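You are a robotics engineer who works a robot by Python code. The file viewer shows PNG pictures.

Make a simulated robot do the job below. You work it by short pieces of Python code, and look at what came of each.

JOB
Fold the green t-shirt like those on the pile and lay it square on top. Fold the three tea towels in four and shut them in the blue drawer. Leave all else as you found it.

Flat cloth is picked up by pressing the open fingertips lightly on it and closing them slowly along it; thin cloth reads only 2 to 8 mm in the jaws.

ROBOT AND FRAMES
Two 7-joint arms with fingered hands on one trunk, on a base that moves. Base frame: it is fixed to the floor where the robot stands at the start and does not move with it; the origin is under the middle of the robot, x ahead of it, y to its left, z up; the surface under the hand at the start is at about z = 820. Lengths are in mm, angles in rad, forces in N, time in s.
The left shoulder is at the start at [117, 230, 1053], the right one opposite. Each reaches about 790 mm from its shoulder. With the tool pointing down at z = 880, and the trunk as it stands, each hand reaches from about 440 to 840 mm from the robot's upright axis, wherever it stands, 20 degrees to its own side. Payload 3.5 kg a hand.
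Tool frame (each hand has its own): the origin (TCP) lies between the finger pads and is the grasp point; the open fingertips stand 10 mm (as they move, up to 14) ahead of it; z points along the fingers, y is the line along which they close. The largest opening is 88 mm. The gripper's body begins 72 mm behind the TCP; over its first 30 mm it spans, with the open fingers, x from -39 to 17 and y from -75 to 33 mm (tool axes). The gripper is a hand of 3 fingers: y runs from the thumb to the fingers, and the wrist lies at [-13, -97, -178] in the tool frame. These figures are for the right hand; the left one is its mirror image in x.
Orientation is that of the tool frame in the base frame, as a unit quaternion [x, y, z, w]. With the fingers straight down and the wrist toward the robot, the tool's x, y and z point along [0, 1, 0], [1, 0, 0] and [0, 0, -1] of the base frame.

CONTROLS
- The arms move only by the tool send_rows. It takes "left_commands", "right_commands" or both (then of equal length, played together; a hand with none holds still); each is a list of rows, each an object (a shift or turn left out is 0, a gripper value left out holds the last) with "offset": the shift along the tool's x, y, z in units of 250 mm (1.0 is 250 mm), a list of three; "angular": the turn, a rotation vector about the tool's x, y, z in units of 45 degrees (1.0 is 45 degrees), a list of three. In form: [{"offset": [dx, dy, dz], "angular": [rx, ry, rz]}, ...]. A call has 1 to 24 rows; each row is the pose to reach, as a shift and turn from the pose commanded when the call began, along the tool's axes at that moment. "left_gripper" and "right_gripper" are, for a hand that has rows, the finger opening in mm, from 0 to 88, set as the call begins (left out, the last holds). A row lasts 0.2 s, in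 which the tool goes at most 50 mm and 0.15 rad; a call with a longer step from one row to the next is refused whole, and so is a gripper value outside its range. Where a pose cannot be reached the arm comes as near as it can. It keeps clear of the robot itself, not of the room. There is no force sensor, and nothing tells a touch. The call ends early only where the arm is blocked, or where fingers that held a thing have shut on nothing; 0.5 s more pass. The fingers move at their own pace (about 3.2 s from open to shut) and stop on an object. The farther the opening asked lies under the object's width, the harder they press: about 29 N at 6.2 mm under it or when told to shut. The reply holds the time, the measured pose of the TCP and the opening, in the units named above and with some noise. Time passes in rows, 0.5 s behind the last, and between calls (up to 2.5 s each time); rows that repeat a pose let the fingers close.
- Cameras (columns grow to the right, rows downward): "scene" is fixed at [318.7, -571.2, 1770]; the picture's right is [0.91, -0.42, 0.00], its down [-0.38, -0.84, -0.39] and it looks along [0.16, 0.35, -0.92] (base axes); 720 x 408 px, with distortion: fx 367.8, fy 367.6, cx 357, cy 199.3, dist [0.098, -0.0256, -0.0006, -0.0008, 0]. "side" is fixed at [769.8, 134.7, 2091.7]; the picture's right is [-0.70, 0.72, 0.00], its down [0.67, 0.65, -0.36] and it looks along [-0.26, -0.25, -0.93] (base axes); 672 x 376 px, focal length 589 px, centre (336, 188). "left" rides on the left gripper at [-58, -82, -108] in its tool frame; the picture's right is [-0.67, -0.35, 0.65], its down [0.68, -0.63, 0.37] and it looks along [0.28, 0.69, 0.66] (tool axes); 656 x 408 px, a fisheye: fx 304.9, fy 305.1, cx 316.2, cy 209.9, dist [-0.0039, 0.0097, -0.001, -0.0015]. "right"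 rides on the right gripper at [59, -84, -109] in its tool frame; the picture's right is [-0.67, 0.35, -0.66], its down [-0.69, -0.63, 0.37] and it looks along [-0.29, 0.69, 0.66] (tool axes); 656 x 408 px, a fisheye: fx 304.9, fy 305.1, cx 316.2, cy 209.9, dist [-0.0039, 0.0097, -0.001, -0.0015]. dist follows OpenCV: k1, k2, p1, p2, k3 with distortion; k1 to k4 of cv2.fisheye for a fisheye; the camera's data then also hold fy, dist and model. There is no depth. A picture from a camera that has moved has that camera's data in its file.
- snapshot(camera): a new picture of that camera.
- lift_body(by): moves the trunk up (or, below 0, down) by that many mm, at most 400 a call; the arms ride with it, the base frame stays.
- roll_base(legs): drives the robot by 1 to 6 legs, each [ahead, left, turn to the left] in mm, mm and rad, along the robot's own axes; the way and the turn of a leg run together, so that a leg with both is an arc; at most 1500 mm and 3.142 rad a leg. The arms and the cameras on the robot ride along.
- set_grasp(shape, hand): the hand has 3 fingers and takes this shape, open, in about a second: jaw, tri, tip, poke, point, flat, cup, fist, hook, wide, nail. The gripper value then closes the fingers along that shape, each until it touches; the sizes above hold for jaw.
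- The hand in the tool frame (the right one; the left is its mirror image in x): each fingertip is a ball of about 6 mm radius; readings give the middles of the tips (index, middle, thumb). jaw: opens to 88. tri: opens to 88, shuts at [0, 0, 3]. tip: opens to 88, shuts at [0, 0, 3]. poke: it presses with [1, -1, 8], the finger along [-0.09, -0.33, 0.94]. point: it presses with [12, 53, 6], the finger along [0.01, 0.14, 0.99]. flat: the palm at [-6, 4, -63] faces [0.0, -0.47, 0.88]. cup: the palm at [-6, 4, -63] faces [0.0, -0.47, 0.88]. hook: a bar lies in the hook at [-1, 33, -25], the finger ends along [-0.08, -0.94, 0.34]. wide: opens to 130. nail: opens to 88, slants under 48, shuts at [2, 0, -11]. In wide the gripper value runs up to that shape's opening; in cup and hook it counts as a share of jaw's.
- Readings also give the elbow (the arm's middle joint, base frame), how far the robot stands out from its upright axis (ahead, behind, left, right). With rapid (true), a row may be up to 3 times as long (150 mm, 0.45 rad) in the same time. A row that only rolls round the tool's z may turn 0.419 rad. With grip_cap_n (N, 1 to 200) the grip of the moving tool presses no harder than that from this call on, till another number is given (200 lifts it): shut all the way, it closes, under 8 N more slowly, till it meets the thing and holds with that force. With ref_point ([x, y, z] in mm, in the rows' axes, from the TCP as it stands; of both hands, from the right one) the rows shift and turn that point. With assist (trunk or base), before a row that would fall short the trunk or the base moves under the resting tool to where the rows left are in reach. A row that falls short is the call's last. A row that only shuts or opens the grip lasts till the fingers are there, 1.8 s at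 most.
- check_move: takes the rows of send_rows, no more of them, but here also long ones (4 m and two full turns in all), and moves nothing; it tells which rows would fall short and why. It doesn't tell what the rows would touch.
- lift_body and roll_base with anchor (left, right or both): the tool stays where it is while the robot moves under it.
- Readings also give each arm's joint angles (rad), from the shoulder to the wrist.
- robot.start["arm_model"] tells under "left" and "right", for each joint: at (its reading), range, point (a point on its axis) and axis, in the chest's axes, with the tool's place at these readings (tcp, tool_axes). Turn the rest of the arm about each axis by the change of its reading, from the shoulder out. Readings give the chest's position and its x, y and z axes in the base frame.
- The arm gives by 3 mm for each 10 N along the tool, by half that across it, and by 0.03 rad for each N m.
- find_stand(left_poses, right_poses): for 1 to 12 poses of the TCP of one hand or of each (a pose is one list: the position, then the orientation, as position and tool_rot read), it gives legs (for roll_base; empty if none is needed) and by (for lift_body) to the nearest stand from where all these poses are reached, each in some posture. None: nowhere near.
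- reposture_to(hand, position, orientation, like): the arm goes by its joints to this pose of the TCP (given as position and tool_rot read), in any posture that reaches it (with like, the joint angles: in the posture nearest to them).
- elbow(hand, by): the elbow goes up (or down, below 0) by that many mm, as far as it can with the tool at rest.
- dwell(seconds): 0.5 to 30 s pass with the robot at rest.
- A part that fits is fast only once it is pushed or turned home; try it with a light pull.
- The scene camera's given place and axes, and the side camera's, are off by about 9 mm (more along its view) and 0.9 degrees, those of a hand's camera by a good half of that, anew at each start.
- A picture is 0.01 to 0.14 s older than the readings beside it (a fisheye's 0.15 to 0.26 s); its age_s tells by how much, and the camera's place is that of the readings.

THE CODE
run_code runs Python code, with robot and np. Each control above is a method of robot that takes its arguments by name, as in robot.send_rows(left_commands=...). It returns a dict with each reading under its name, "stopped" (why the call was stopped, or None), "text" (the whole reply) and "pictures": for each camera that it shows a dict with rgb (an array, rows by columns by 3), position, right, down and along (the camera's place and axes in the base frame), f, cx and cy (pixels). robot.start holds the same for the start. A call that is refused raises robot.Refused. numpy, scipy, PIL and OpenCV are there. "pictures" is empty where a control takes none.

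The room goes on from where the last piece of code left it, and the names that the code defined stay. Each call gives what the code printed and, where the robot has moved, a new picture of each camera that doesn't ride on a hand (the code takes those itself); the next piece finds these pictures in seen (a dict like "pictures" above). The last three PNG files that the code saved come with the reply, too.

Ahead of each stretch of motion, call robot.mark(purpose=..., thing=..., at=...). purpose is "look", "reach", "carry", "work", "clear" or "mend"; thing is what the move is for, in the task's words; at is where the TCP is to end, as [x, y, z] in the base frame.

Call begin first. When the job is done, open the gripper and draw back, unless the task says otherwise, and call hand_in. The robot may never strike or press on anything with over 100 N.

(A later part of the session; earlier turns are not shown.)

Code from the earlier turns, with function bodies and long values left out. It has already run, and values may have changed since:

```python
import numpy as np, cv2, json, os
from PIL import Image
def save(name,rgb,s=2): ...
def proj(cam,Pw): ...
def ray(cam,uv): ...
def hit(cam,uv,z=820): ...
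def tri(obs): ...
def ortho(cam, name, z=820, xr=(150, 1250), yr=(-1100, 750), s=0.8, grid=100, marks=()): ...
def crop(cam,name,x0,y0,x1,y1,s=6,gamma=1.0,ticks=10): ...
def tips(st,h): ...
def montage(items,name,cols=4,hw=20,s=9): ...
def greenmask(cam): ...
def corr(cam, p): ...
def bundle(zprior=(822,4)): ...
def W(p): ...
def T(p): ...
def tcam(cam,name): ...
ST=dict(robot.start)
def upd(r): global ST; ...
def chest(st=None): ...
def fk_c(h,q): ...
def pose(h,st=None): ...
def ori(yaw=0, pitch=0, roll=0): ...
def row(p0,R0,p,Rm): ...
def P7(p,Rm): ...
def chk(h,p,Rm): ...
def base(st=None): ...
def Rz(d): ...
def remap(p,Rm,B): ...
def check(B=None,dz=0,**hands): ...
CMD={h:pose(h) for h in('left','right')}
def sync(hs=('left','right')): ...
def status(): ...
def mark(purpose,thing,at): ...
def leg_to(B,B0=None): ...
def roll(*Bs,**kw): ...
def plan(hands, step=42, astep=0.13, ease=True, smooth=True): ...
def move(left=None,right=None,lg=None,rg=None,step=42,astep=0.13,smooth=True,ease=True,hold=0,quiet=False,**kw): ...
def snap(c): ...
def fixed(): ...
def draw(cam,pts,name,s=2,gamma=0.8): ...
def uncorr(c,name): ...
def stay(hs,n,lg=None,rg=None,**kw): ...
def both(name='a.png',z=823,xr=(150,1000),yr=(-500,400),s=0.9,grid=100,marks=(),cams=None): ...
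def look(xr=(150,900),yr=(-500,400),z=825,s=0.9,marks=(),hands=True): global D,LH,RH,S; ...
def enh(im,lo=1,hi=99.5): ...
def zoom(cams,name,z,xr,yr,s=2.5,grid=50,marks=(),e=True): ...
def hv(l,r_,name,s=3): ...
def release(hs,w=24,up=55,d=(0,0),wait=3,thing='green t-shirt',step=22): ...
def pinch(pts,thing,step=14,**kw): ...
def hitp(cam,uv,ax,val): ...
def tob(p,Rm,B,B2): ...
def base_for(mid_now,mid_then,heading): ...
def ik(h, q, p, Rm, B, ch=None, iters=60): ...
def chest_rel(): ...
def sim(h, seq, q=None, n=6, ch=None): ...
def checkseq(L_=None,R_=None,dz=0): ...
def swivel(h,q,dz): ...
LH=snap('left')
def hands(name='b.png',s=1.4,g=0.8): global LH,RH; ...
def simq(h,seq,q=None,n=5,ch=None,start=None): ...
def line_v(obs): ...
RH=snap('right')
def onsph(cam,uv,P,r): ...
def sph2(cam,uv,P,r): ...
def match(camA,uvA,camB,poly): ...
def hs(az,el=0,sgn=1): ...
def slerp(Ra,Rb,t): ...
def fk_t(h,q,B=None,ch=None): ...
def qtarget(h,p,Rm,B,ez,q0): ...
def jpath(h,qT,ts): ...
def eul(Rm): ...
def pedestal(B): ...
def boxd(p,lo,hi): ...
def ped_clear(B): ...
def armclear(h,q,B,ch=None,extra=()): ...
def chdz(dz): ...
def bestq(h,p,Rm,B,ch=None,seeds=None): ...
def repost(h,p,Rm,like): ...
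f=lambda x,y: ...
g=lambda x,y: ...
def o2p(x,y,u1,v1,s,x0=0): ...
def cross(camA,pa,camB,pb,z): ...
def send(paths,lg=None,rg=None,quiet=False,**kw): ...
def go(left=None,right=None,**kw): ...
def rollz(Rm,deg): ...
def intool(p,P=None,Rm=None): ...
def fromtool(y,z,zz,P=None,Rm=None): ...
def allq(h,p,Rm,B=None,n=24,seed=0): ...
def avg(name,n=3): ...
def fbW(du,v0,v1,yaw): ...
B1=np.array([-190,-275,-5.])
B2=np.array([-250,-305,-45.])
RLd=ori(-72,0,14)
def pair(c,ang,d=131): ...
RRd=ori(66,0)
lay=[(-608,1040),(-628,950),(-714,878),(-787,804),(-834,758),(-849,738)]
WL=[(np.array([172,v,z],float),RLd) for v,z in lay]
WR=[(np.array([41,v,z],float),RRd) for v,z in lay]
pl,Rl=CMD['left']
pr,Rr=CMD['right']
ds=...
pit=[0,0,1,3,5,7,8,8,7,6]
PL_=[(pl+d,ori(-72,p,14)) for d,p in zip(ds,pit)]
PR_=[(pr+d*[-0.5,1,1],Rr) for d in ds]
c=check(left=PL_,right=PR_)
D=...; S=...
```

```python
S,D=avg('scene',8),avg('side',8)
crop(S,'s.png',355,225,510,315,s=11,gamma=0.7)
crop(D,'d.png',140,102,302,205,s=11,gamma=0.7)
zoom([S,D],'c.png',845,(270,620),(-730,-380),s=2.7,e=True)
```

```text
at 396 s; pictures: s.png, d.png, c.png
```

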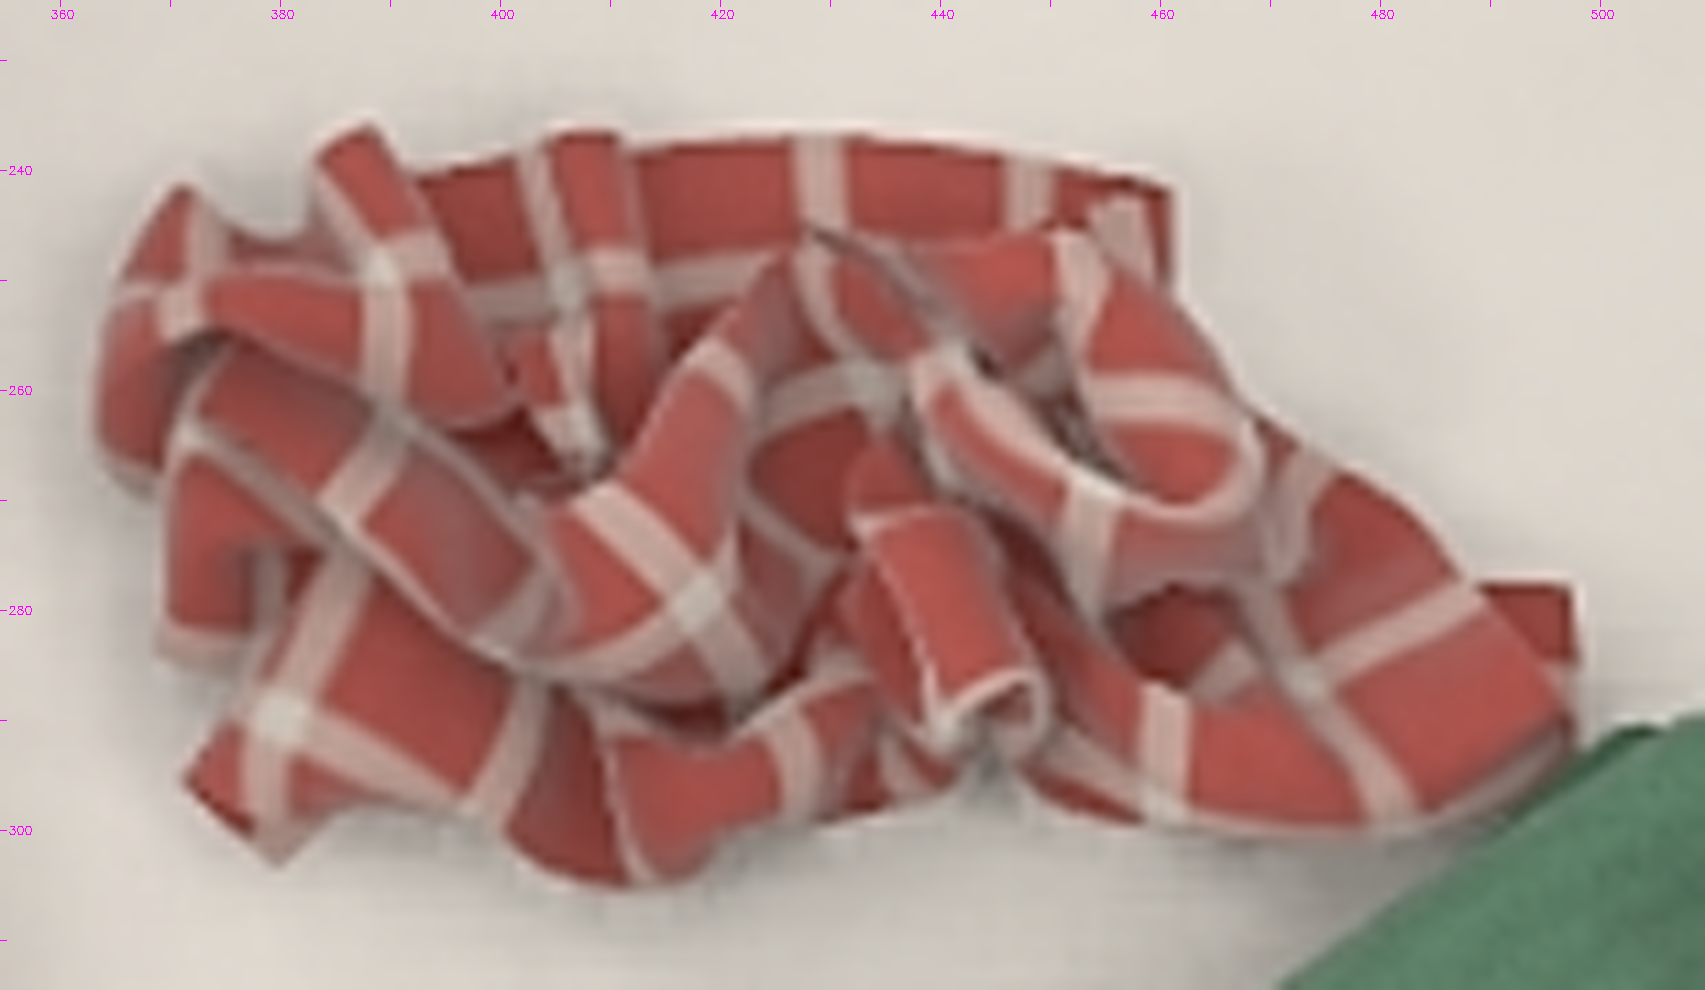

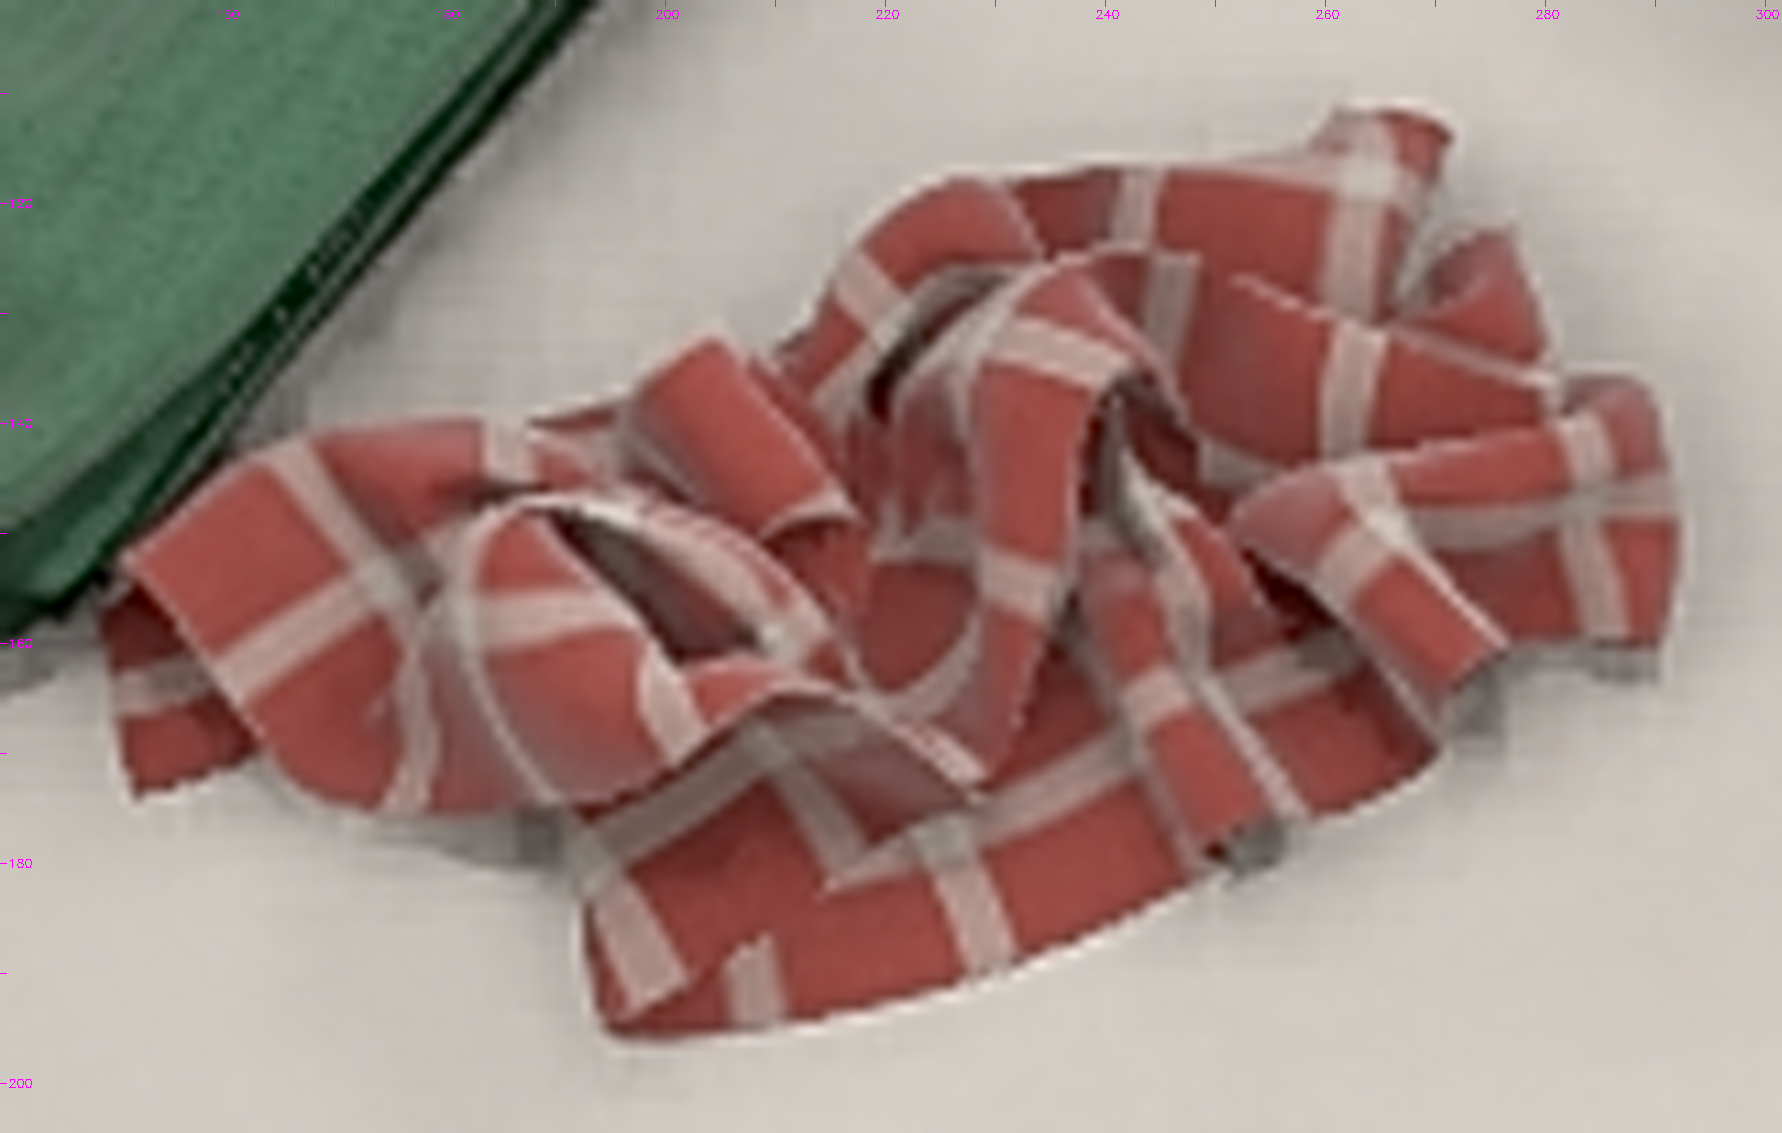

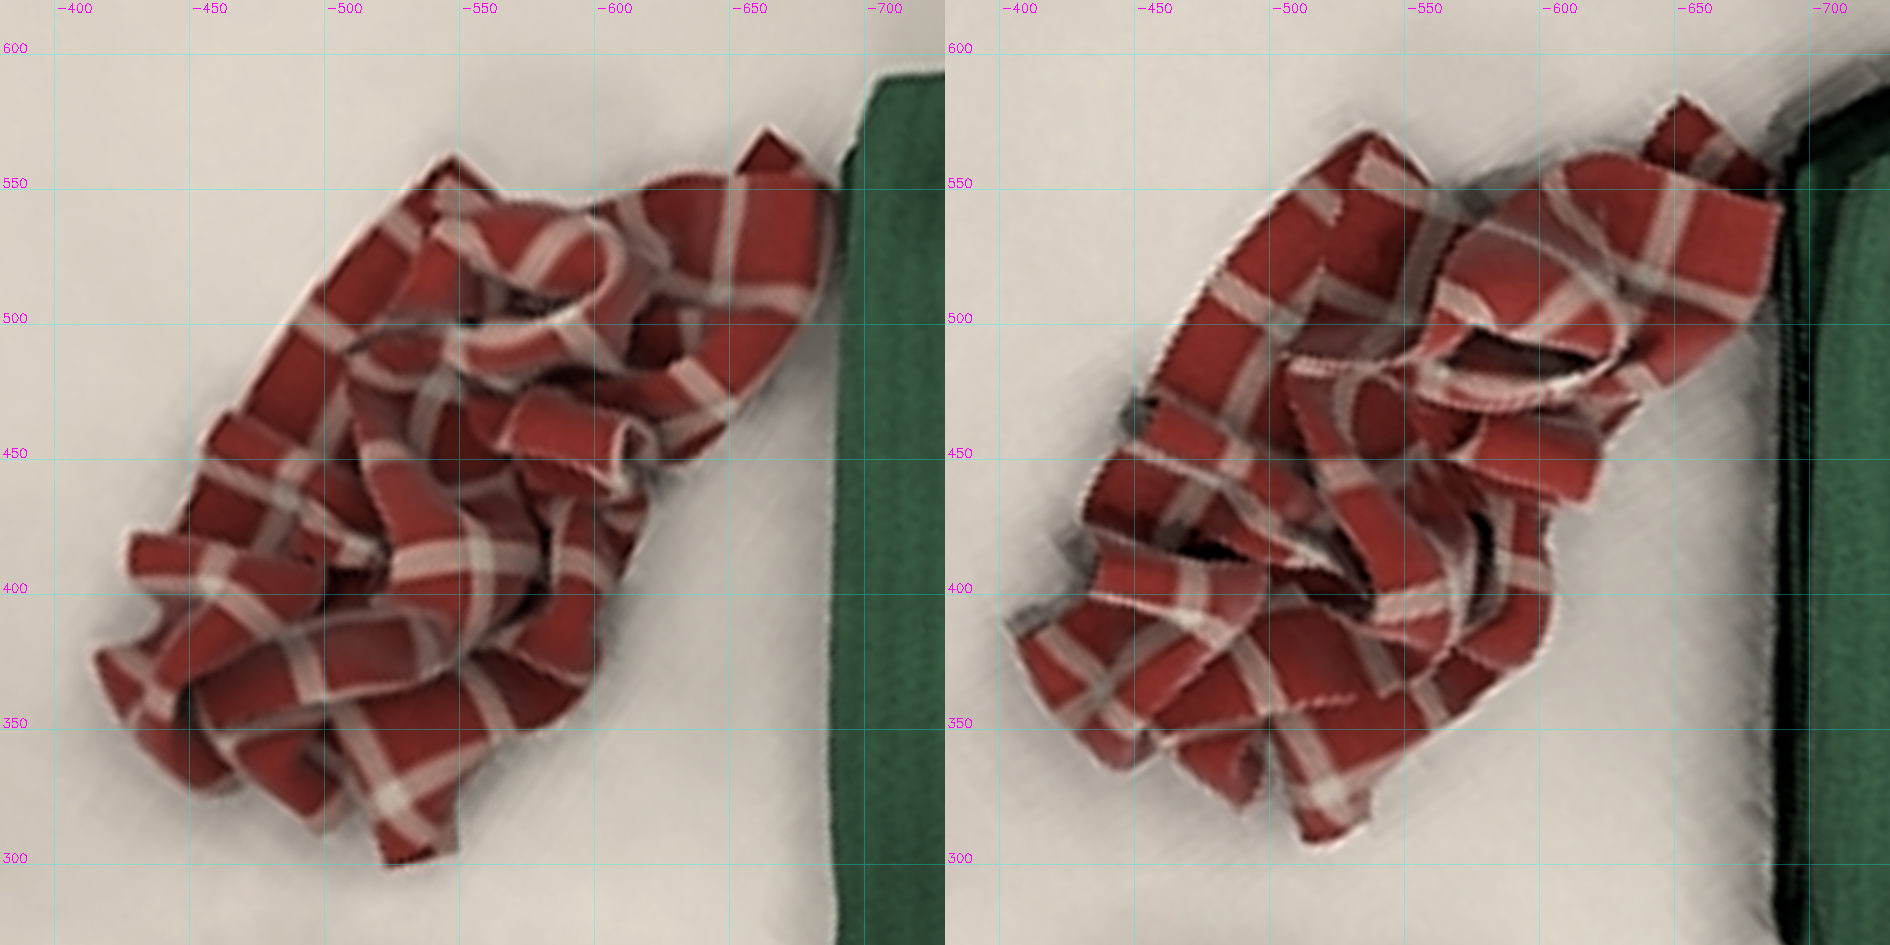

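```python
for nm,a,b in (('tip',(229,174),(428,245.5)),('short 6th',(202,170),(452,246)),('fold tip',(195,195),(461,242)),('ridge end',(229,171),(426,248)),('ridge stripe',(232,155),(420,258))):
    p,e=tri([(D,a),(S,b)]);print(nm,p.round(),np.round(e,1))
poly=[(428,245.5),(434,247),(441,246.5),(451,245.5)]
for a in ((222,169),(216,165.5),(210,164.5),(205,167)): print(a,match(D,a,S,poly))
poly=[(428,245.5),(434,248),(441,254),(446,258)]
for a in ((222,177),(215,182)): print(a,match(D,a,S,poly))
a=crop(D,None,185,150,245,200,s=16,gamma=0.6);b=crop(S,None,412,228,472,278,s=16,gamma=0.6)
Image.fromarray(np.hstack([a,b])).save('c.png')
crop(RH,'b.png',400,85,480,165,s=10,gamma=0.7)
```

```text
tip [ 488. -506.  843.] [1.5 1.5]
short 6th [ 522. -546.  884.] [0.5 0.5]
fold tip [ 568. -546.  827.] [0.9 0.9]
ridge end [ 481. -510.  843.] [0.2 0.2]
ridge stripe [ 449. -522.  857.] [0.2 0.2]
(222, 169) (0.1, array([ 490., -518.,  863.]), array([432., 247.]))
(216, 165.5) (0.0, array([ 495., -527.,  880.]), array([438., 247.]))
(210, 164.5) (0.1, array([ 503., -535.,  891.]), array([444., 246.]))
(205, 167) (0.0, array([ 513., -541.,  891.]), array([448., 246.]))
(222, 177) (0.0, array([ 499., -518.,  833.]), array([433., 248.]))
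(215, 182) (0.1, array([ 513., -535.,  806.]), array([440., 253.]))
at 396 s; pictures: c.png, b.png
```

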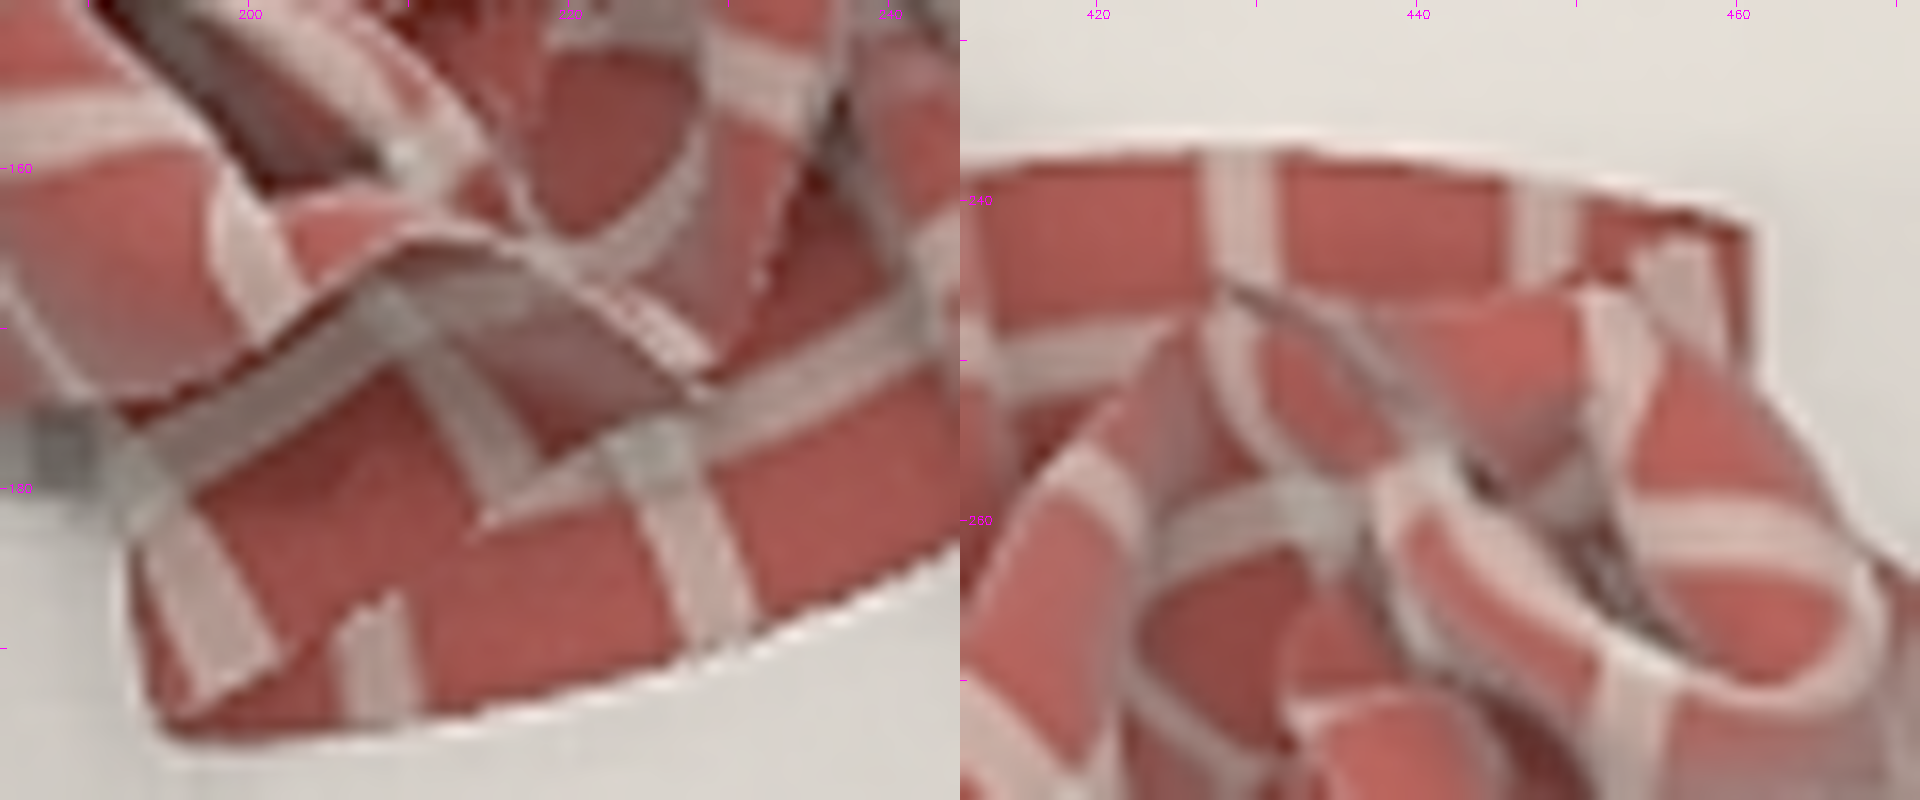

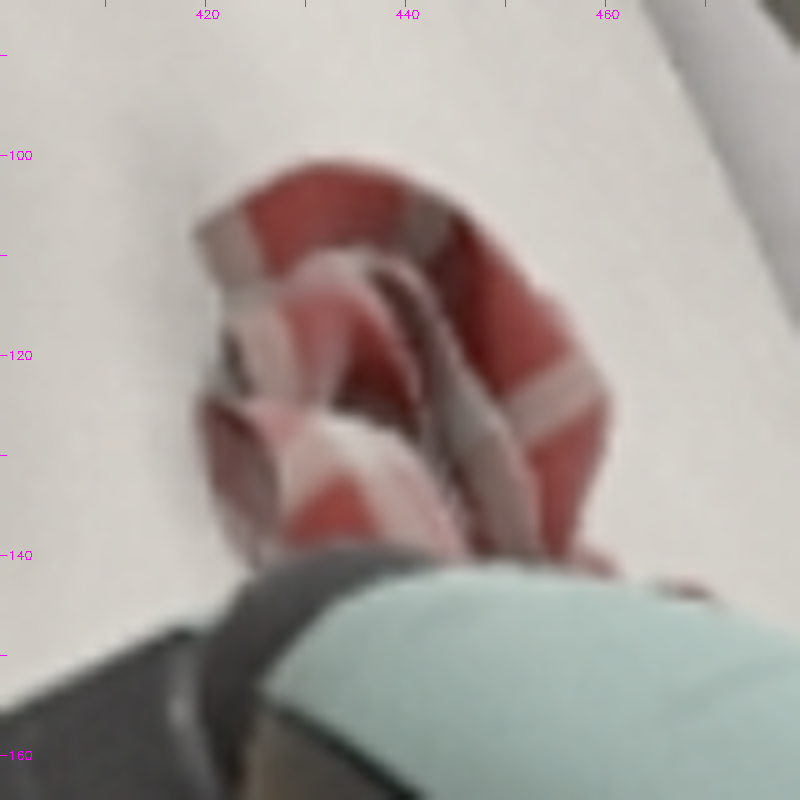

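```python
B=base()
for B3 in ((-180,-295,-2),(-170,-300,0),(-185,-285,-2)):
    B3=np.array(B3,float);print(B3,[round(ped_clear(B+(B3-B)*t)) for t in np.linspace(0,1,7)])
B3=np.array([-175,-297,-1.])
Pa=np.array([512,-541,876.]);Ra=ori(60,0)
# park poses, given at B3
prk_r=(np.array([400,-490,990.]),ori(85,4));prk_l=(np.array([400,-130,1020.]),ori(-35,20,8))
for h,(p,Rm) in (('left',prk_l),('right',prk_r)):
    p0,R0=tob(p,Rm,B3,B);print(h,p0.round(),eul(R0))
sim('right',[(B,*tob(*prk_r,B3,B)),(B3,Pa+[0,0,70],Ra),(B3,Pa,Ra),(B3,np.array([490,-500,1100.]),ori(40,15)),(B3,np.array([460,-400,1320.]),ori(10,38)),(B3,np.array([440,-300,1485.]),ori(-15,50))])
sim('left',[(B,*tob(*prk_l,B3,B)),(B3,np.array([400,-120,1030.]),hs(-60,-20,-1))])
```

```text
[-180. -295.   -2.] [75, 63, 45, 33, 33, 32, 52]
[-170. -300.    0.] [75, 61, 40, 25, 25, 32, 53]
[-185. -285.   -2.] [75, 64, 48, 37, 39, 41, 62]
left [ 287. -577. 1020.] [-78.  20.   8.]
right [  41. -840.  990.] [42.  4.  0.]
r [  41. -840.  990.] e=0 elbow [-296. -858. 1062.] v -858..-851 zmin 1016 wrist [ -36. -924. 1163.] [ 1.56  1.14 -0.79  1.43  2.6  -1.74 -0.27]
r [ 512. -541.  946.] e=0 elbow [ 199. -690. 1057.] v -730..-690 zmin 1057 wrist [ 472. -634. 1127.] [ 1.63  0.97 -0.88  0.96  2.29 -1.61 -0.25]
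r [ 512. -541.  876.] e=0 elbow [ 193. -697. 1020.] v -697..-692 zmin 1020 wrist [ 471. -634. 1057.] [ 1.49  0.95 -0.87  1.01  2.21 -1.47 -0.34]
r [ 490. -500. 1100.] e=0 elbow [ 166. -725. 1113.] v -726..-709 zmin 1035 wrist [ 387. -601. 1249.] [ 1.79  1.17 -0.86  1.35  2.1  -1.36  0.31]
r [ 460. -400. 1320.] e=0 elbow [ 162. -645. 1228.] v -722..-645 zmin 1130 wrist [ 274. -444. 1400.] [ 2.33  0.99 -1.04  1.4   1.54 -1.52  1.25]
r [ 440. -300. 1485.] e=22 elbow [  82. -393. 1291.] v -616..-393 zmin 1246 wrist [ 229. -270. 1505.] [ 2.8   0.3  -1.25  0.37  1.26 -1.58  1.25]
l [ 287. -577. 1020.] e=0 elbow [ 293. -152. 1082.] v -421..-152 zmin 1031 wrist [ 244. -426. 1155.] [ 1.46  1.43 -0.75  2.12  1.53 -1.16  0.9 ]
l [ 400. -120. 1030.] e=0 elbow [  65.  213. 1026.] v 193..214 zmin 1026 wrist [ 225.  -20. 1079.] [ 0.92  1.46 -0.4   2.3   0.92 -0.97  2.65]
at 396 s; pictures: none, as the robot has not moved
```

```python
B1=np.array([-205,-282,-20.]);B3=np.array([-175,-297,-1.])
print([round(ped_clear(B+(B1-B)*t)) for t in np.linspace(0,1,5)],[round(ped_clear(B1+(B3-B1)*t)) for t in np.linspace(0,1,5)])
prk_r=(np.array([430,-480,978.]),ori(62,0));prk_l=(np.array([395,-120,1010.]),hs(-58,-25,-1))
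pl,Rl=tob(*prk_l,B3,B);pr,Rr=tob(*prk_r,B3,B)
WL=[(np.array([165,-780,965.]),slerp(CMD['left'][1],Rl,.35)),(pl,Rl)];WR=[(np.array([55,-845,945.]),slerp(CMD['right'][1],Rr,.4)),(pr,Rr)]
sim('left',[(B,*w) for w in WL]);sim('right',[(B,*w) for w in WR]+[(B3,Pa+[0,0,70],Ra),(B3,Pa,Ra),(B3,np.array([490,-500,1100.]),ori(42,15)),(B3,np.array([445,-410,1320.]),ori(18,38)),(B3,np.array([415,-335,1460.]),ori(0,50))])
print(check(left=WL,right=WR))
```

```text
[75, 66, 54, 47, 41] [41, 38, 36, 44, 53]
l [ 165. -780.  965.] e=0 elbow [ 250. -391. 1034.] v -452..-391 zmin 1028 wrist [ 119. -636. 1107.] [ 1.69  0.61 -0.99  1.67  1.22 -1.6   1.8 ]
l [ 291. -566. 1010.] e=0 elbow [ 280. -107. 1006.] v -347..-107 zmin 998 wrist [ 224. -380. 1074.] [ 0.89  1.39 -0.36  2.33  0.99 -1.15  2.61]
r [  55. -845.  945.] e=0 elbow [-271. -855. 1045.] v -855..-850 zmin 1013 wrist [  -5. -927. 1126.] [ 1.54  1.04 -0.83  1.34  2.55 -1.79 -0.36]
r [  70. -853.  978.] e=0 elbow [-292. -857. 1070.] v -857..-855 zmin 1048 wrist [ -22. -896. 1159.] [ 1.61  1.14 -0.88  1.5   2.27 -1.52  0.08]
r [ 512. -541.  946.] e=0 elbow [ 199. -690. 1056.] v -727..-690 zmin 1056 wrist [ 472. -634. 1127.] [ 1.63  0.97 -0.87  0.96  2.29 -1.62 -0.25]
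r [ 512. -541.  876.] e=0 elbow [ 194. -696. 1019.] v -696..-692 zmin 1019 wrist [ 471. -634. 1057.] [ 1.49  0.95 -0.86  1.01  2.21 -1.48 -0.34]
r [ 490. -500. 1100.] e=0 elbow [ 168. -723. 1111.] v -725..-708 zmin 1033 wrist [ 391. -605. 1249.] [ 1.78  1.16 -0.84  1.33  2.13 -1.38  0.27]
r [ 445. -410. 1320.] e=0 elbow [ 156. -670. 1216.] v -723..-670 zmin 1126 wrist [ 267. -480. 1400.] [ 2.27  1.07 -0.96  1.45  1.63 -1.43  1.1 ]
r [ 415. -335. 1460.] e=0 elbow [ 127. -533. 1297.] v -652..-533 zmin 1231 wrist [ 212. -346. 1499.] [ 2.67  0.66 -1.1   0.96  1.38 -1.64  1.31]
every row is in reach
at 396 s; pictures: scene, side
```

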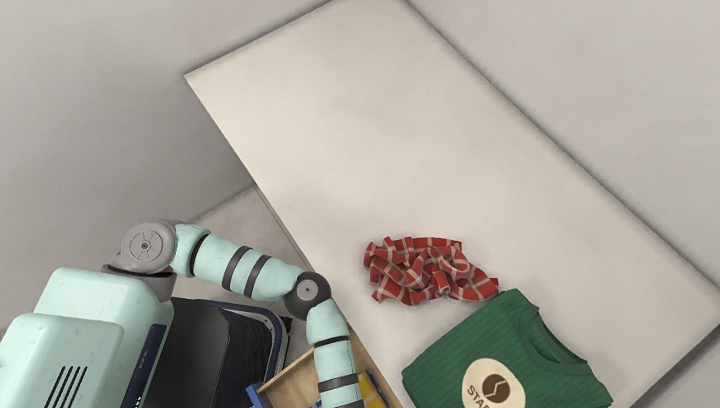

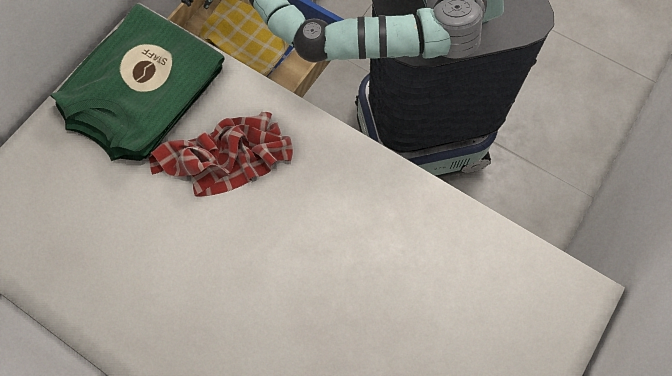

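```python
prk_l=(np.array([425,-135,1010.]),hs(-58,-25,-1));pl,Rl=tob(*prk_l,B3,B)
WL=[(np.array([168,-785,965.]),slerp(CMD['left'][1],Rl,.35)),(pl,Rl)]
mark('reach','red tea towel',Pa)
go(left=WL,right=WR,lg=32,rg=32)
roll(B1,B3)
S,D=avg('scene',2),avg('side',2);hands()
```

```text
rows 14
t=400.0 base=[-246.3 -305.4  -44.2] stopped=None
 l p=[ 303.8 -597.8 1010.5] err=[ 1.7 -0.   0.5] rot_err=0.002 w=32.5 elbow=[ 288. -144.  987.] q=[ 1.    1.25 -0.43  2.21  0.99 -1.2   2.54]
 r p=[  70.6 -851.2  978.3] err=[0.8 1.6 0.3] rot_err=0.002 w=32.2 elbow=[-293. -855. 1073.] q=[ 1.62  1.14 -0.9   1.51  2.27 -1.5   0.08]
t=403.1 base=[-1.751e+02 -2.997e+02 -2.000e-01] stopped=None
 l p=[ 422.4 -126.1 1009.8] err=[0. 0. 0.] rot_err=0.000 w=32.5 elbow=[ 97. 190. 986.] q=[ 1.    1.25 -0.43  2.21  0.99 -1.2   2.54]
 r p=[ 430.1 -470.3  977.4] err=[0. 0. 0.] rot_err=0.000 w=32.2 elbow=[ 170. -725. 1072.] q=[ 1.62  1.14 -0.9   1.51  2.27 -1.5   0.08]
at 403 s; pictures: scene, side, b.png
```

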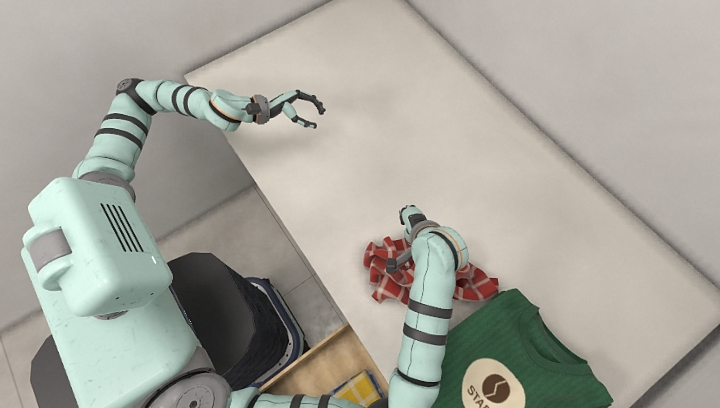

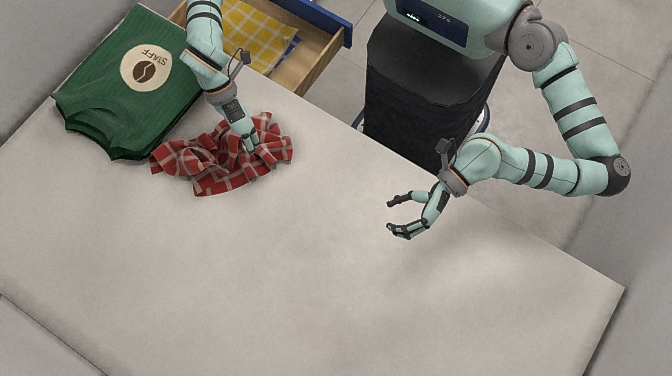

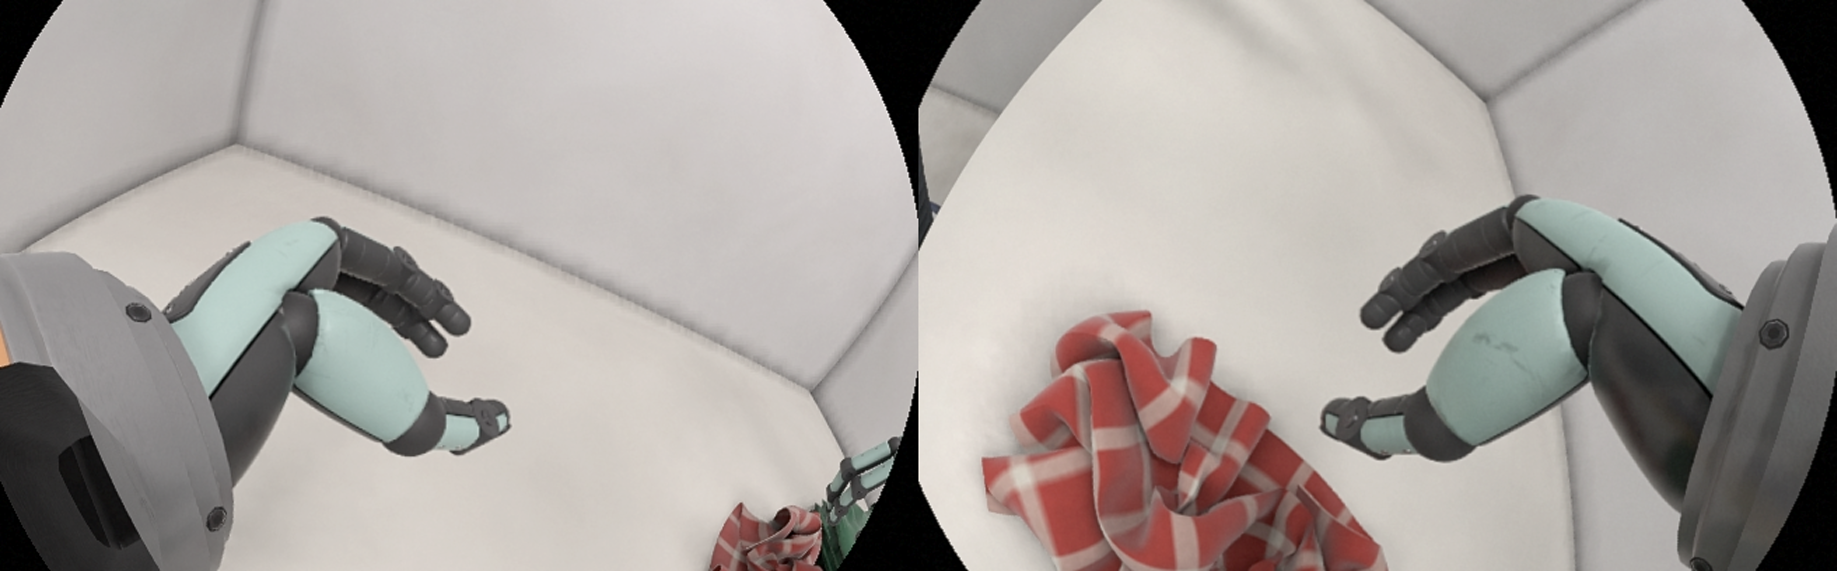

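```python
B=base();RH0=RH
go(right=[(Pa+[-4,-4,48],Ra)],step=34)
S,D=avg('scene',2),avg('side',2);hands()
c=crop(RH,None,160,200,420,408,s=5,gamma=0.7,ticks=10)
for p in ((488,-506,843),(495,-527,880),(503,-535,891),(513,-541,891),(522,-546,884)):
    uv=proj(RH,np.array(p,float));print(p,uv.round());cv2.circle(c,(int((uv[0]-160+.5)*5),int((uv[1]-200+.5)*5)),5,(0,255,0),1)
Image.fromarray(c).save('c.png')
```

```text
rows 5
t=404.6 base=[-1.751e+02 -2.997e+02 -2.000e-01] stopped=None
 l p=[ 421.7 -126.3 1010.4] err=[-0.7 -0.3  0.6] rot_err=0.004 w=32.5 elbow=[ 97. 190. 987.] q=[ 1.    1.25 -0.43  2.21  0.99 -1.2   2.54]
 r p=[ 508.1 -545.9  924.8] err=[ 0.1 -0.9  0.8] rot_err=0.004 w=32.2 elbow=[ 191. -698. 1045.] q=[ 1.57  1.   -0.87  1.02  2.27 -1.56 -0.27]
(488, -506, 843) [218. 229.]
(495, -527, 880) [251. 244.]
(503, -535, 891) [273. 255.]
(513, -541, 891) [287. 268.]
(522, -546, 884) [292. 281.]
at 405 s; pictures: scene, side, b.png, c.png
```

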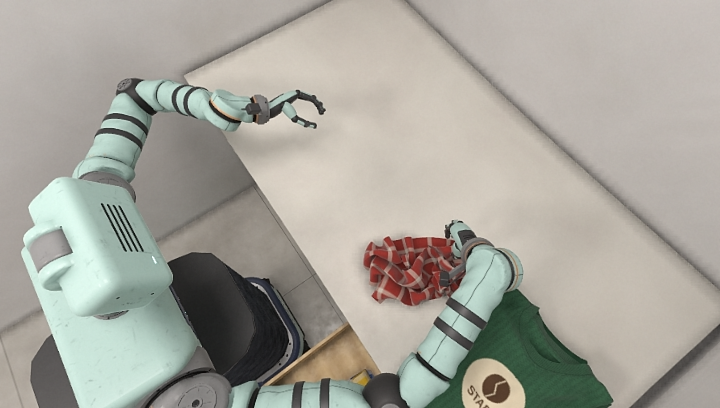

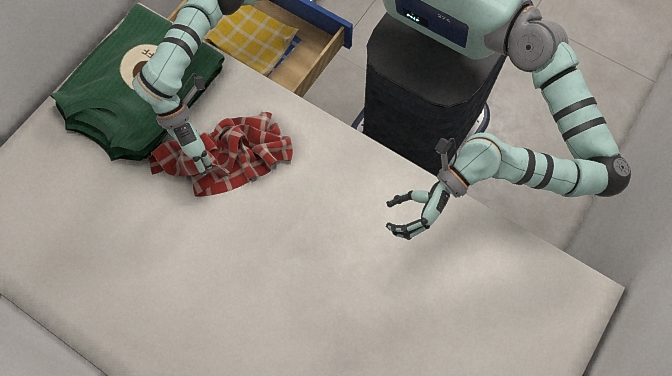

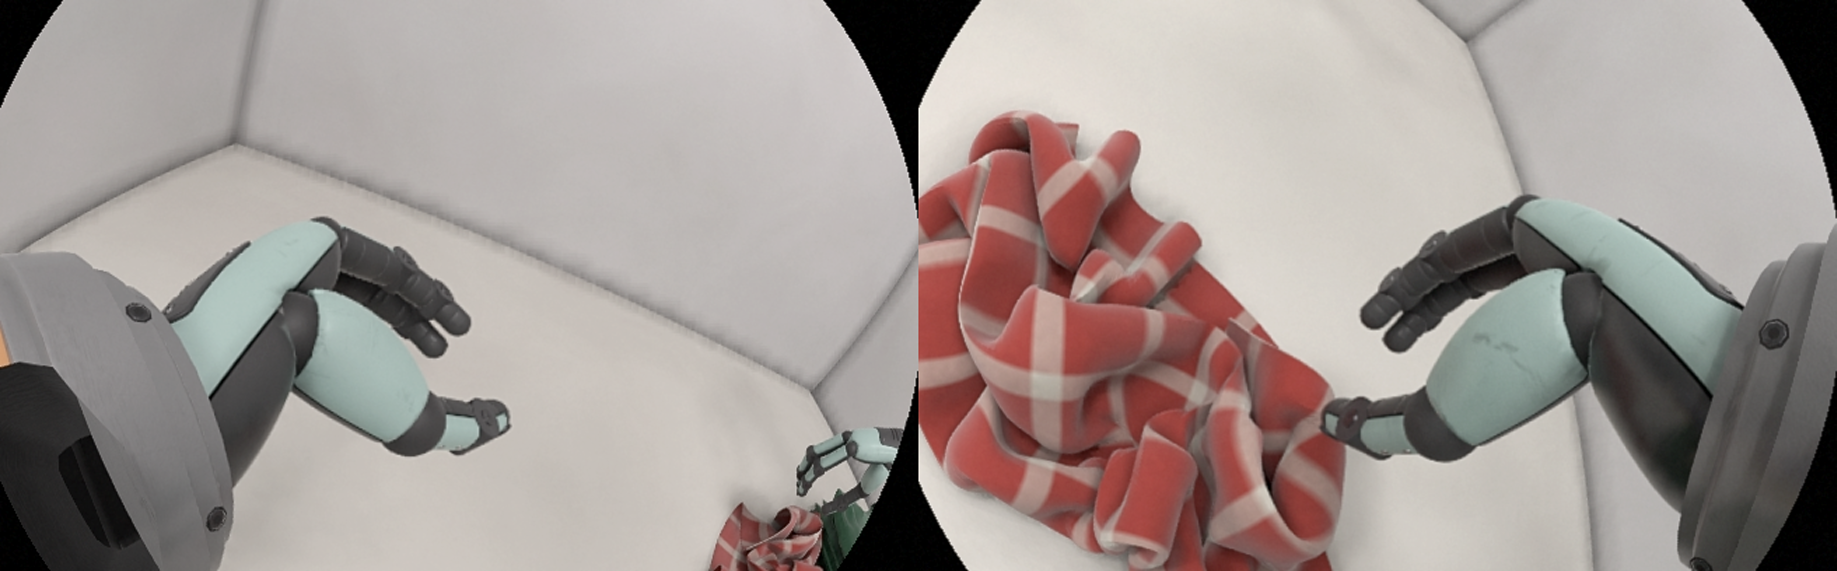

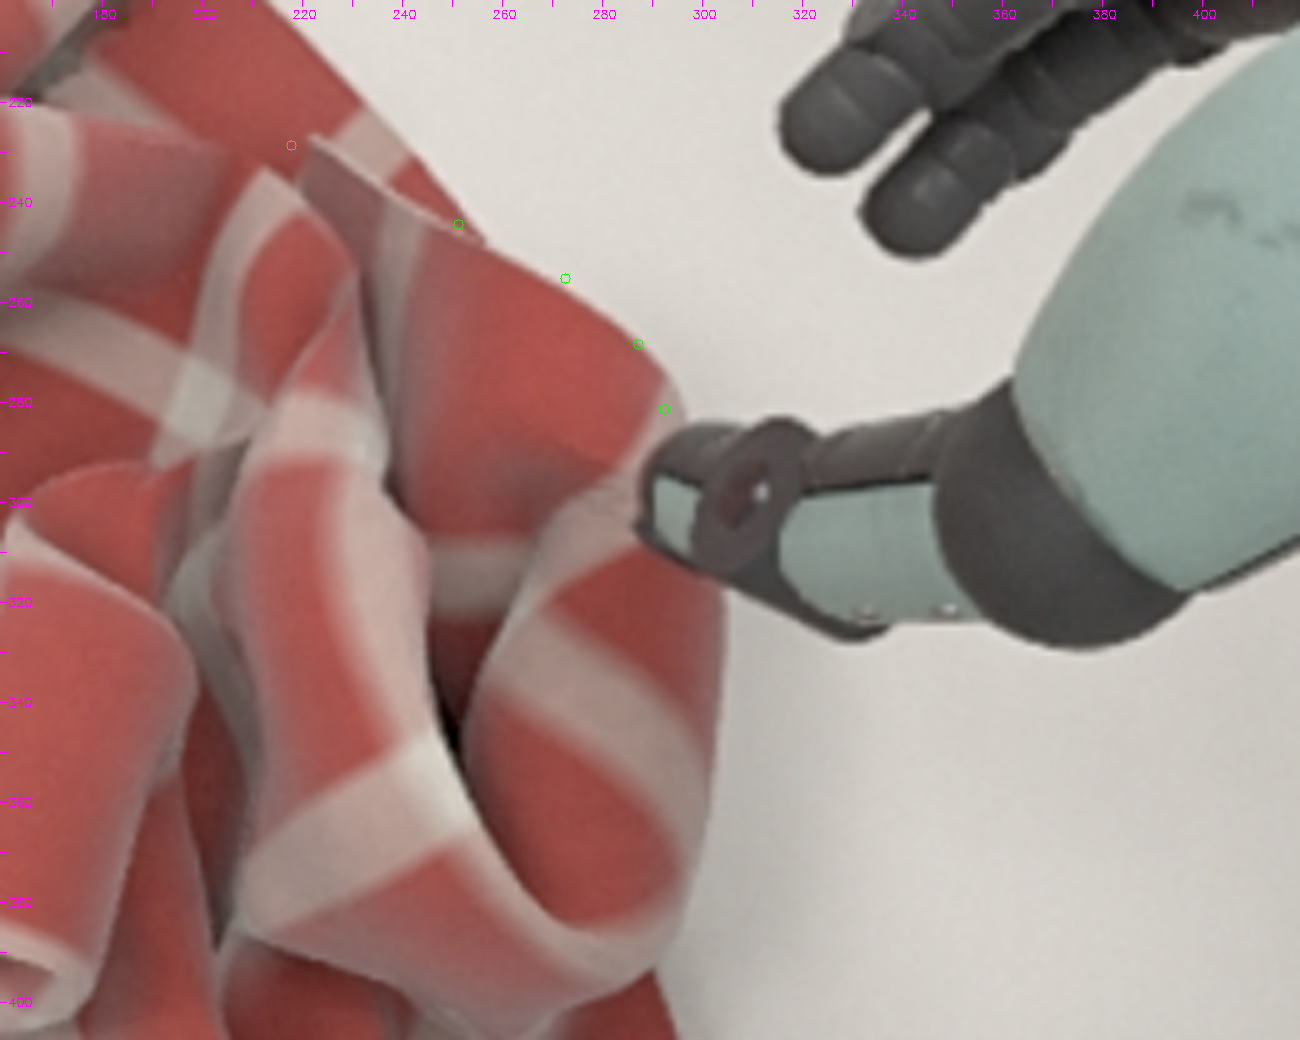

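```python
a=crop(RH0,None,235,320,345,408,s=9,gamma=0.6);b=crop(RH,None,195,215,305,303,s=9,gamma=0.6)
Image.fromarray(np.hstack([a,b])).save('c.png')
print(tri([(RH,(222,226.5)),(D,(229,174))]),tri([(RH,(222,226.5)),(S,(428,245.5))]),tri([(RH,(222,226.5)),(RH0,(271,348))]))
print(match(RH,(240,241),D,[(229,174),(222,169),(216,165.5),(210,164.5),(205,167)]))
print(match(RH,(265,254),D,[(229,174),(222,169),(216,165.5),(210,164.5),(205,167),(200,171)]))
print(match(RH,(293,277),D,[(229,174),(222,169),(216,165.5),(210,164.5),(205,167),(200,171)]))
print('nb tip',tri([(RH,(212,233)),(D,(228,172))]),tri([(RH,(212,233)),(S,(427,247))]))
print('nb x',tri([(RH,(225,285)),(D,(210,160))]),tri([(RH,(225,285)),(S,(440,257))]))
```

```text
(array([ 488.55743555, -504.59359538,  846.59555435]), [1.1266245321590067, 1.126624532158862]) (array([ 486.0561989 , -508.5938619 ,  853.90161222]), [0.34842603383531257, 0.34842603383545306]) (array([ 489.30852194, -505.08824418,  845.17179396]), [0.7923490584331203, 0.7923490584330193])
(0.1, array([ 492., -523.,  870.]), array([219., 167.]))
(0.0, array([ 500., -534.,  887.]), array([212., 165.]))
(0.0, array([ 520., -544.,  887.]), array([202., 169.]))
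nb tip (array([ 484.05397476, -510.2749633 ,  842.76883785]), [0.04598913656576348, 0.04598913656581027]) (array([ 485.99619042, -508.19480393,  837.95486903]), [0.1388575202764565, 0.13885752027637543])
nb x (array([ 487.20425471, -551.53571463,  866.53946127]), [1.7189825880932874, 1.7189825880929577]) (array([ 489.89315605, -548.12327929,  857.42943258]), [0.09930208536140007, 0.09930208536142573])
at 405 s; pictures: c.png
```

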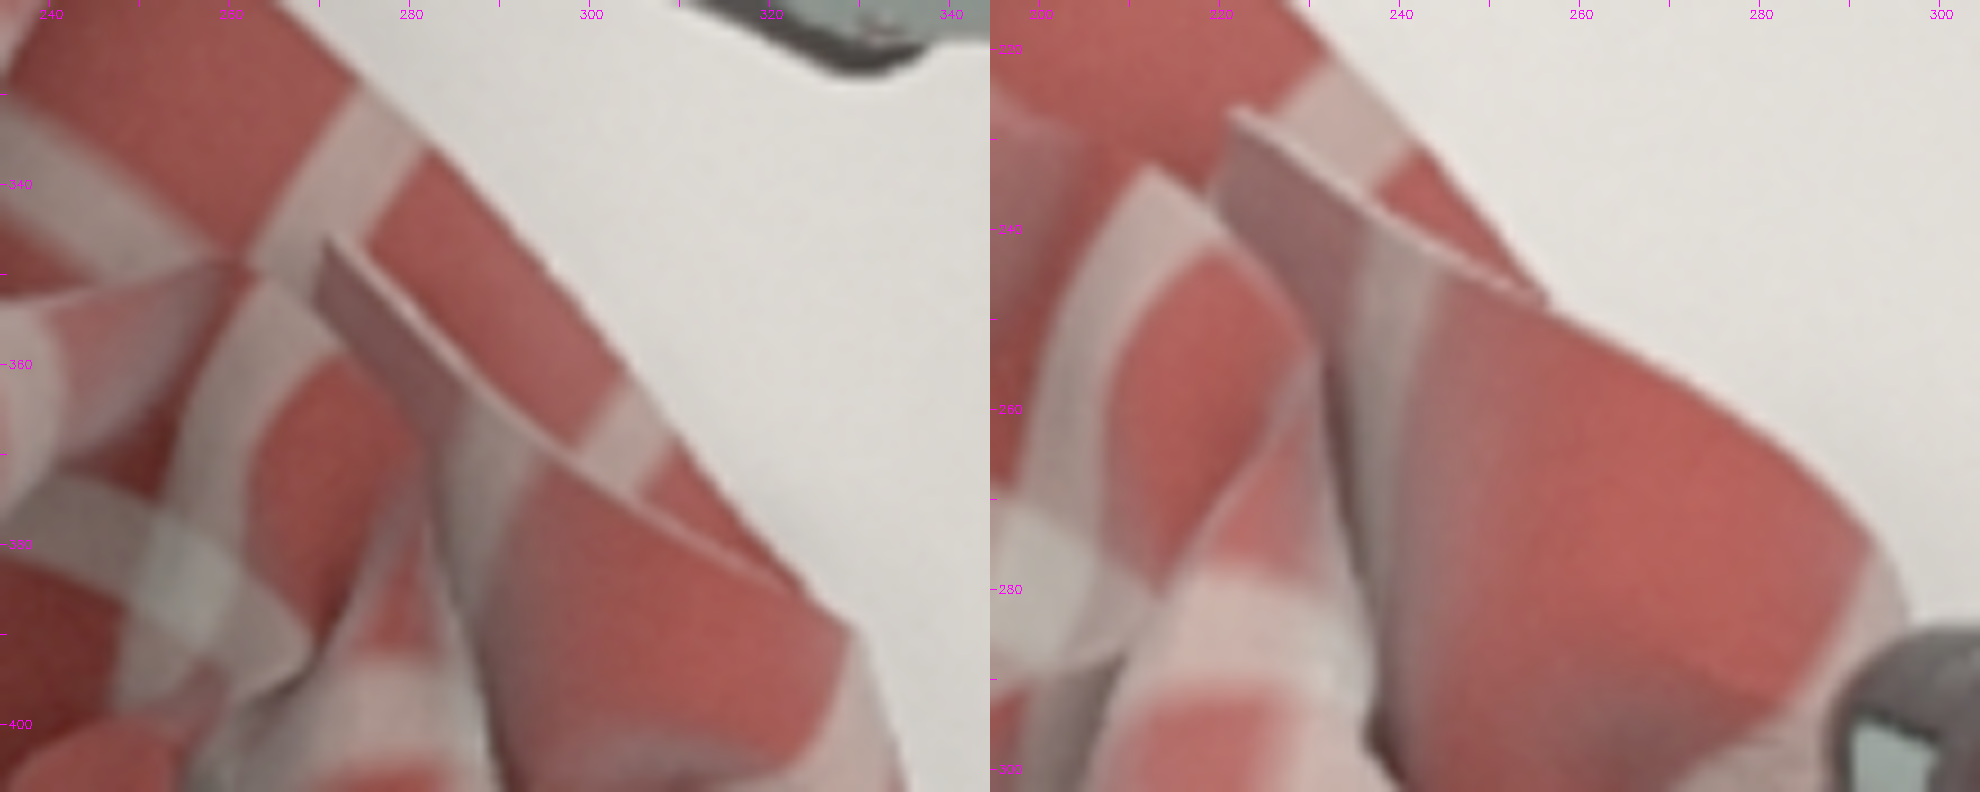

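```python
Pa=np.array([511,-543,877.])
mark('reach','red tea towel',Pa)
go(right=[(Pa,Ra)],rg=27,step=18)
hands('a.png')
mark('work','red tea towel',Pa)
stay(['right'],1,rg=0);print(ST['right_fingertips'])
mark('carry','red tea towel',Pa+[-6,12,70])
go(right=[(Pa+[-6,12,70],ori(57,3))],step=28)
hands()
```

```text
rows 4
t=405.8 base=[-1.751e+02 -2.997e+02 -2.000e-01] stopped=None
 l p=[ 421.9 -126.3 1010.3] err=[-0.5 -0.2  0.5] rot_err=0.004 w=32.5 elbow=[ 97. 190. 987.] q=[ 1.    1.25 -0.43  2.21  0.99 -1.2   2.54]
 r p=[ 511.2 -543.6  876.8] err=[ 0.2 -0.6 -0.2] rot_err=0.006 w=23.8 elbow=[ 190. -697. 1020.] q=[ 1.48  0.97 -0.85  1.02  2.2  -1.47 -0.34]
rows 1
t=407.6 base=[-1.751e+02 -2.997e+02 -2.000e-01] stopped=None
 l p=[ 421.9 -126.4 1010.2] err=[-0.5 -0.3  0.4] rot_err=0.004 w=32.5 elbow=[ 97. 190. 987.] q=[ 1.    1.25 -0.43  2.21  0.99 -1.2   2.54]
 r p=[ 511.3 -543.7  876.8] err=[ 0.3 -0.7 -0.2] rot_err=0.006 w=0.0 elbow=[ 190. -697. 1020.] q=[ 1.48  0.97 -0.85  1.02  2.2  -1.47 -0.34]
[[6.4, 4.3, 3.4], [-7.6, 4.1, 5.8], [-0.1, -2.9, 3.5]]
rows 4
t=409.1 base=[-1.751e+02 -2.997e+02 -2.000e-01] stopped=None
 l p=[ 422.1 -126.3 1010. ] err=[-0.3 -0.3  0.2] rot_err=0.002 w=32.5 elbow=[ 97. 190. 987.] q=[ 1.    1.25 -0.43  2.21  0.99 -1.2   2.54]
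 r p=[ 504.7 -531.3  946.8] err=[-0.3 -0.3 -0.2] rot_err=0.005 w=0.0 elbow=[ 187. -705. 1049.] q=[ 1.56  1.03 -0.83  1.12  2.24 -1.51 -0.18]
at 409 s; pictures: scene, side, a.png, b.png
```

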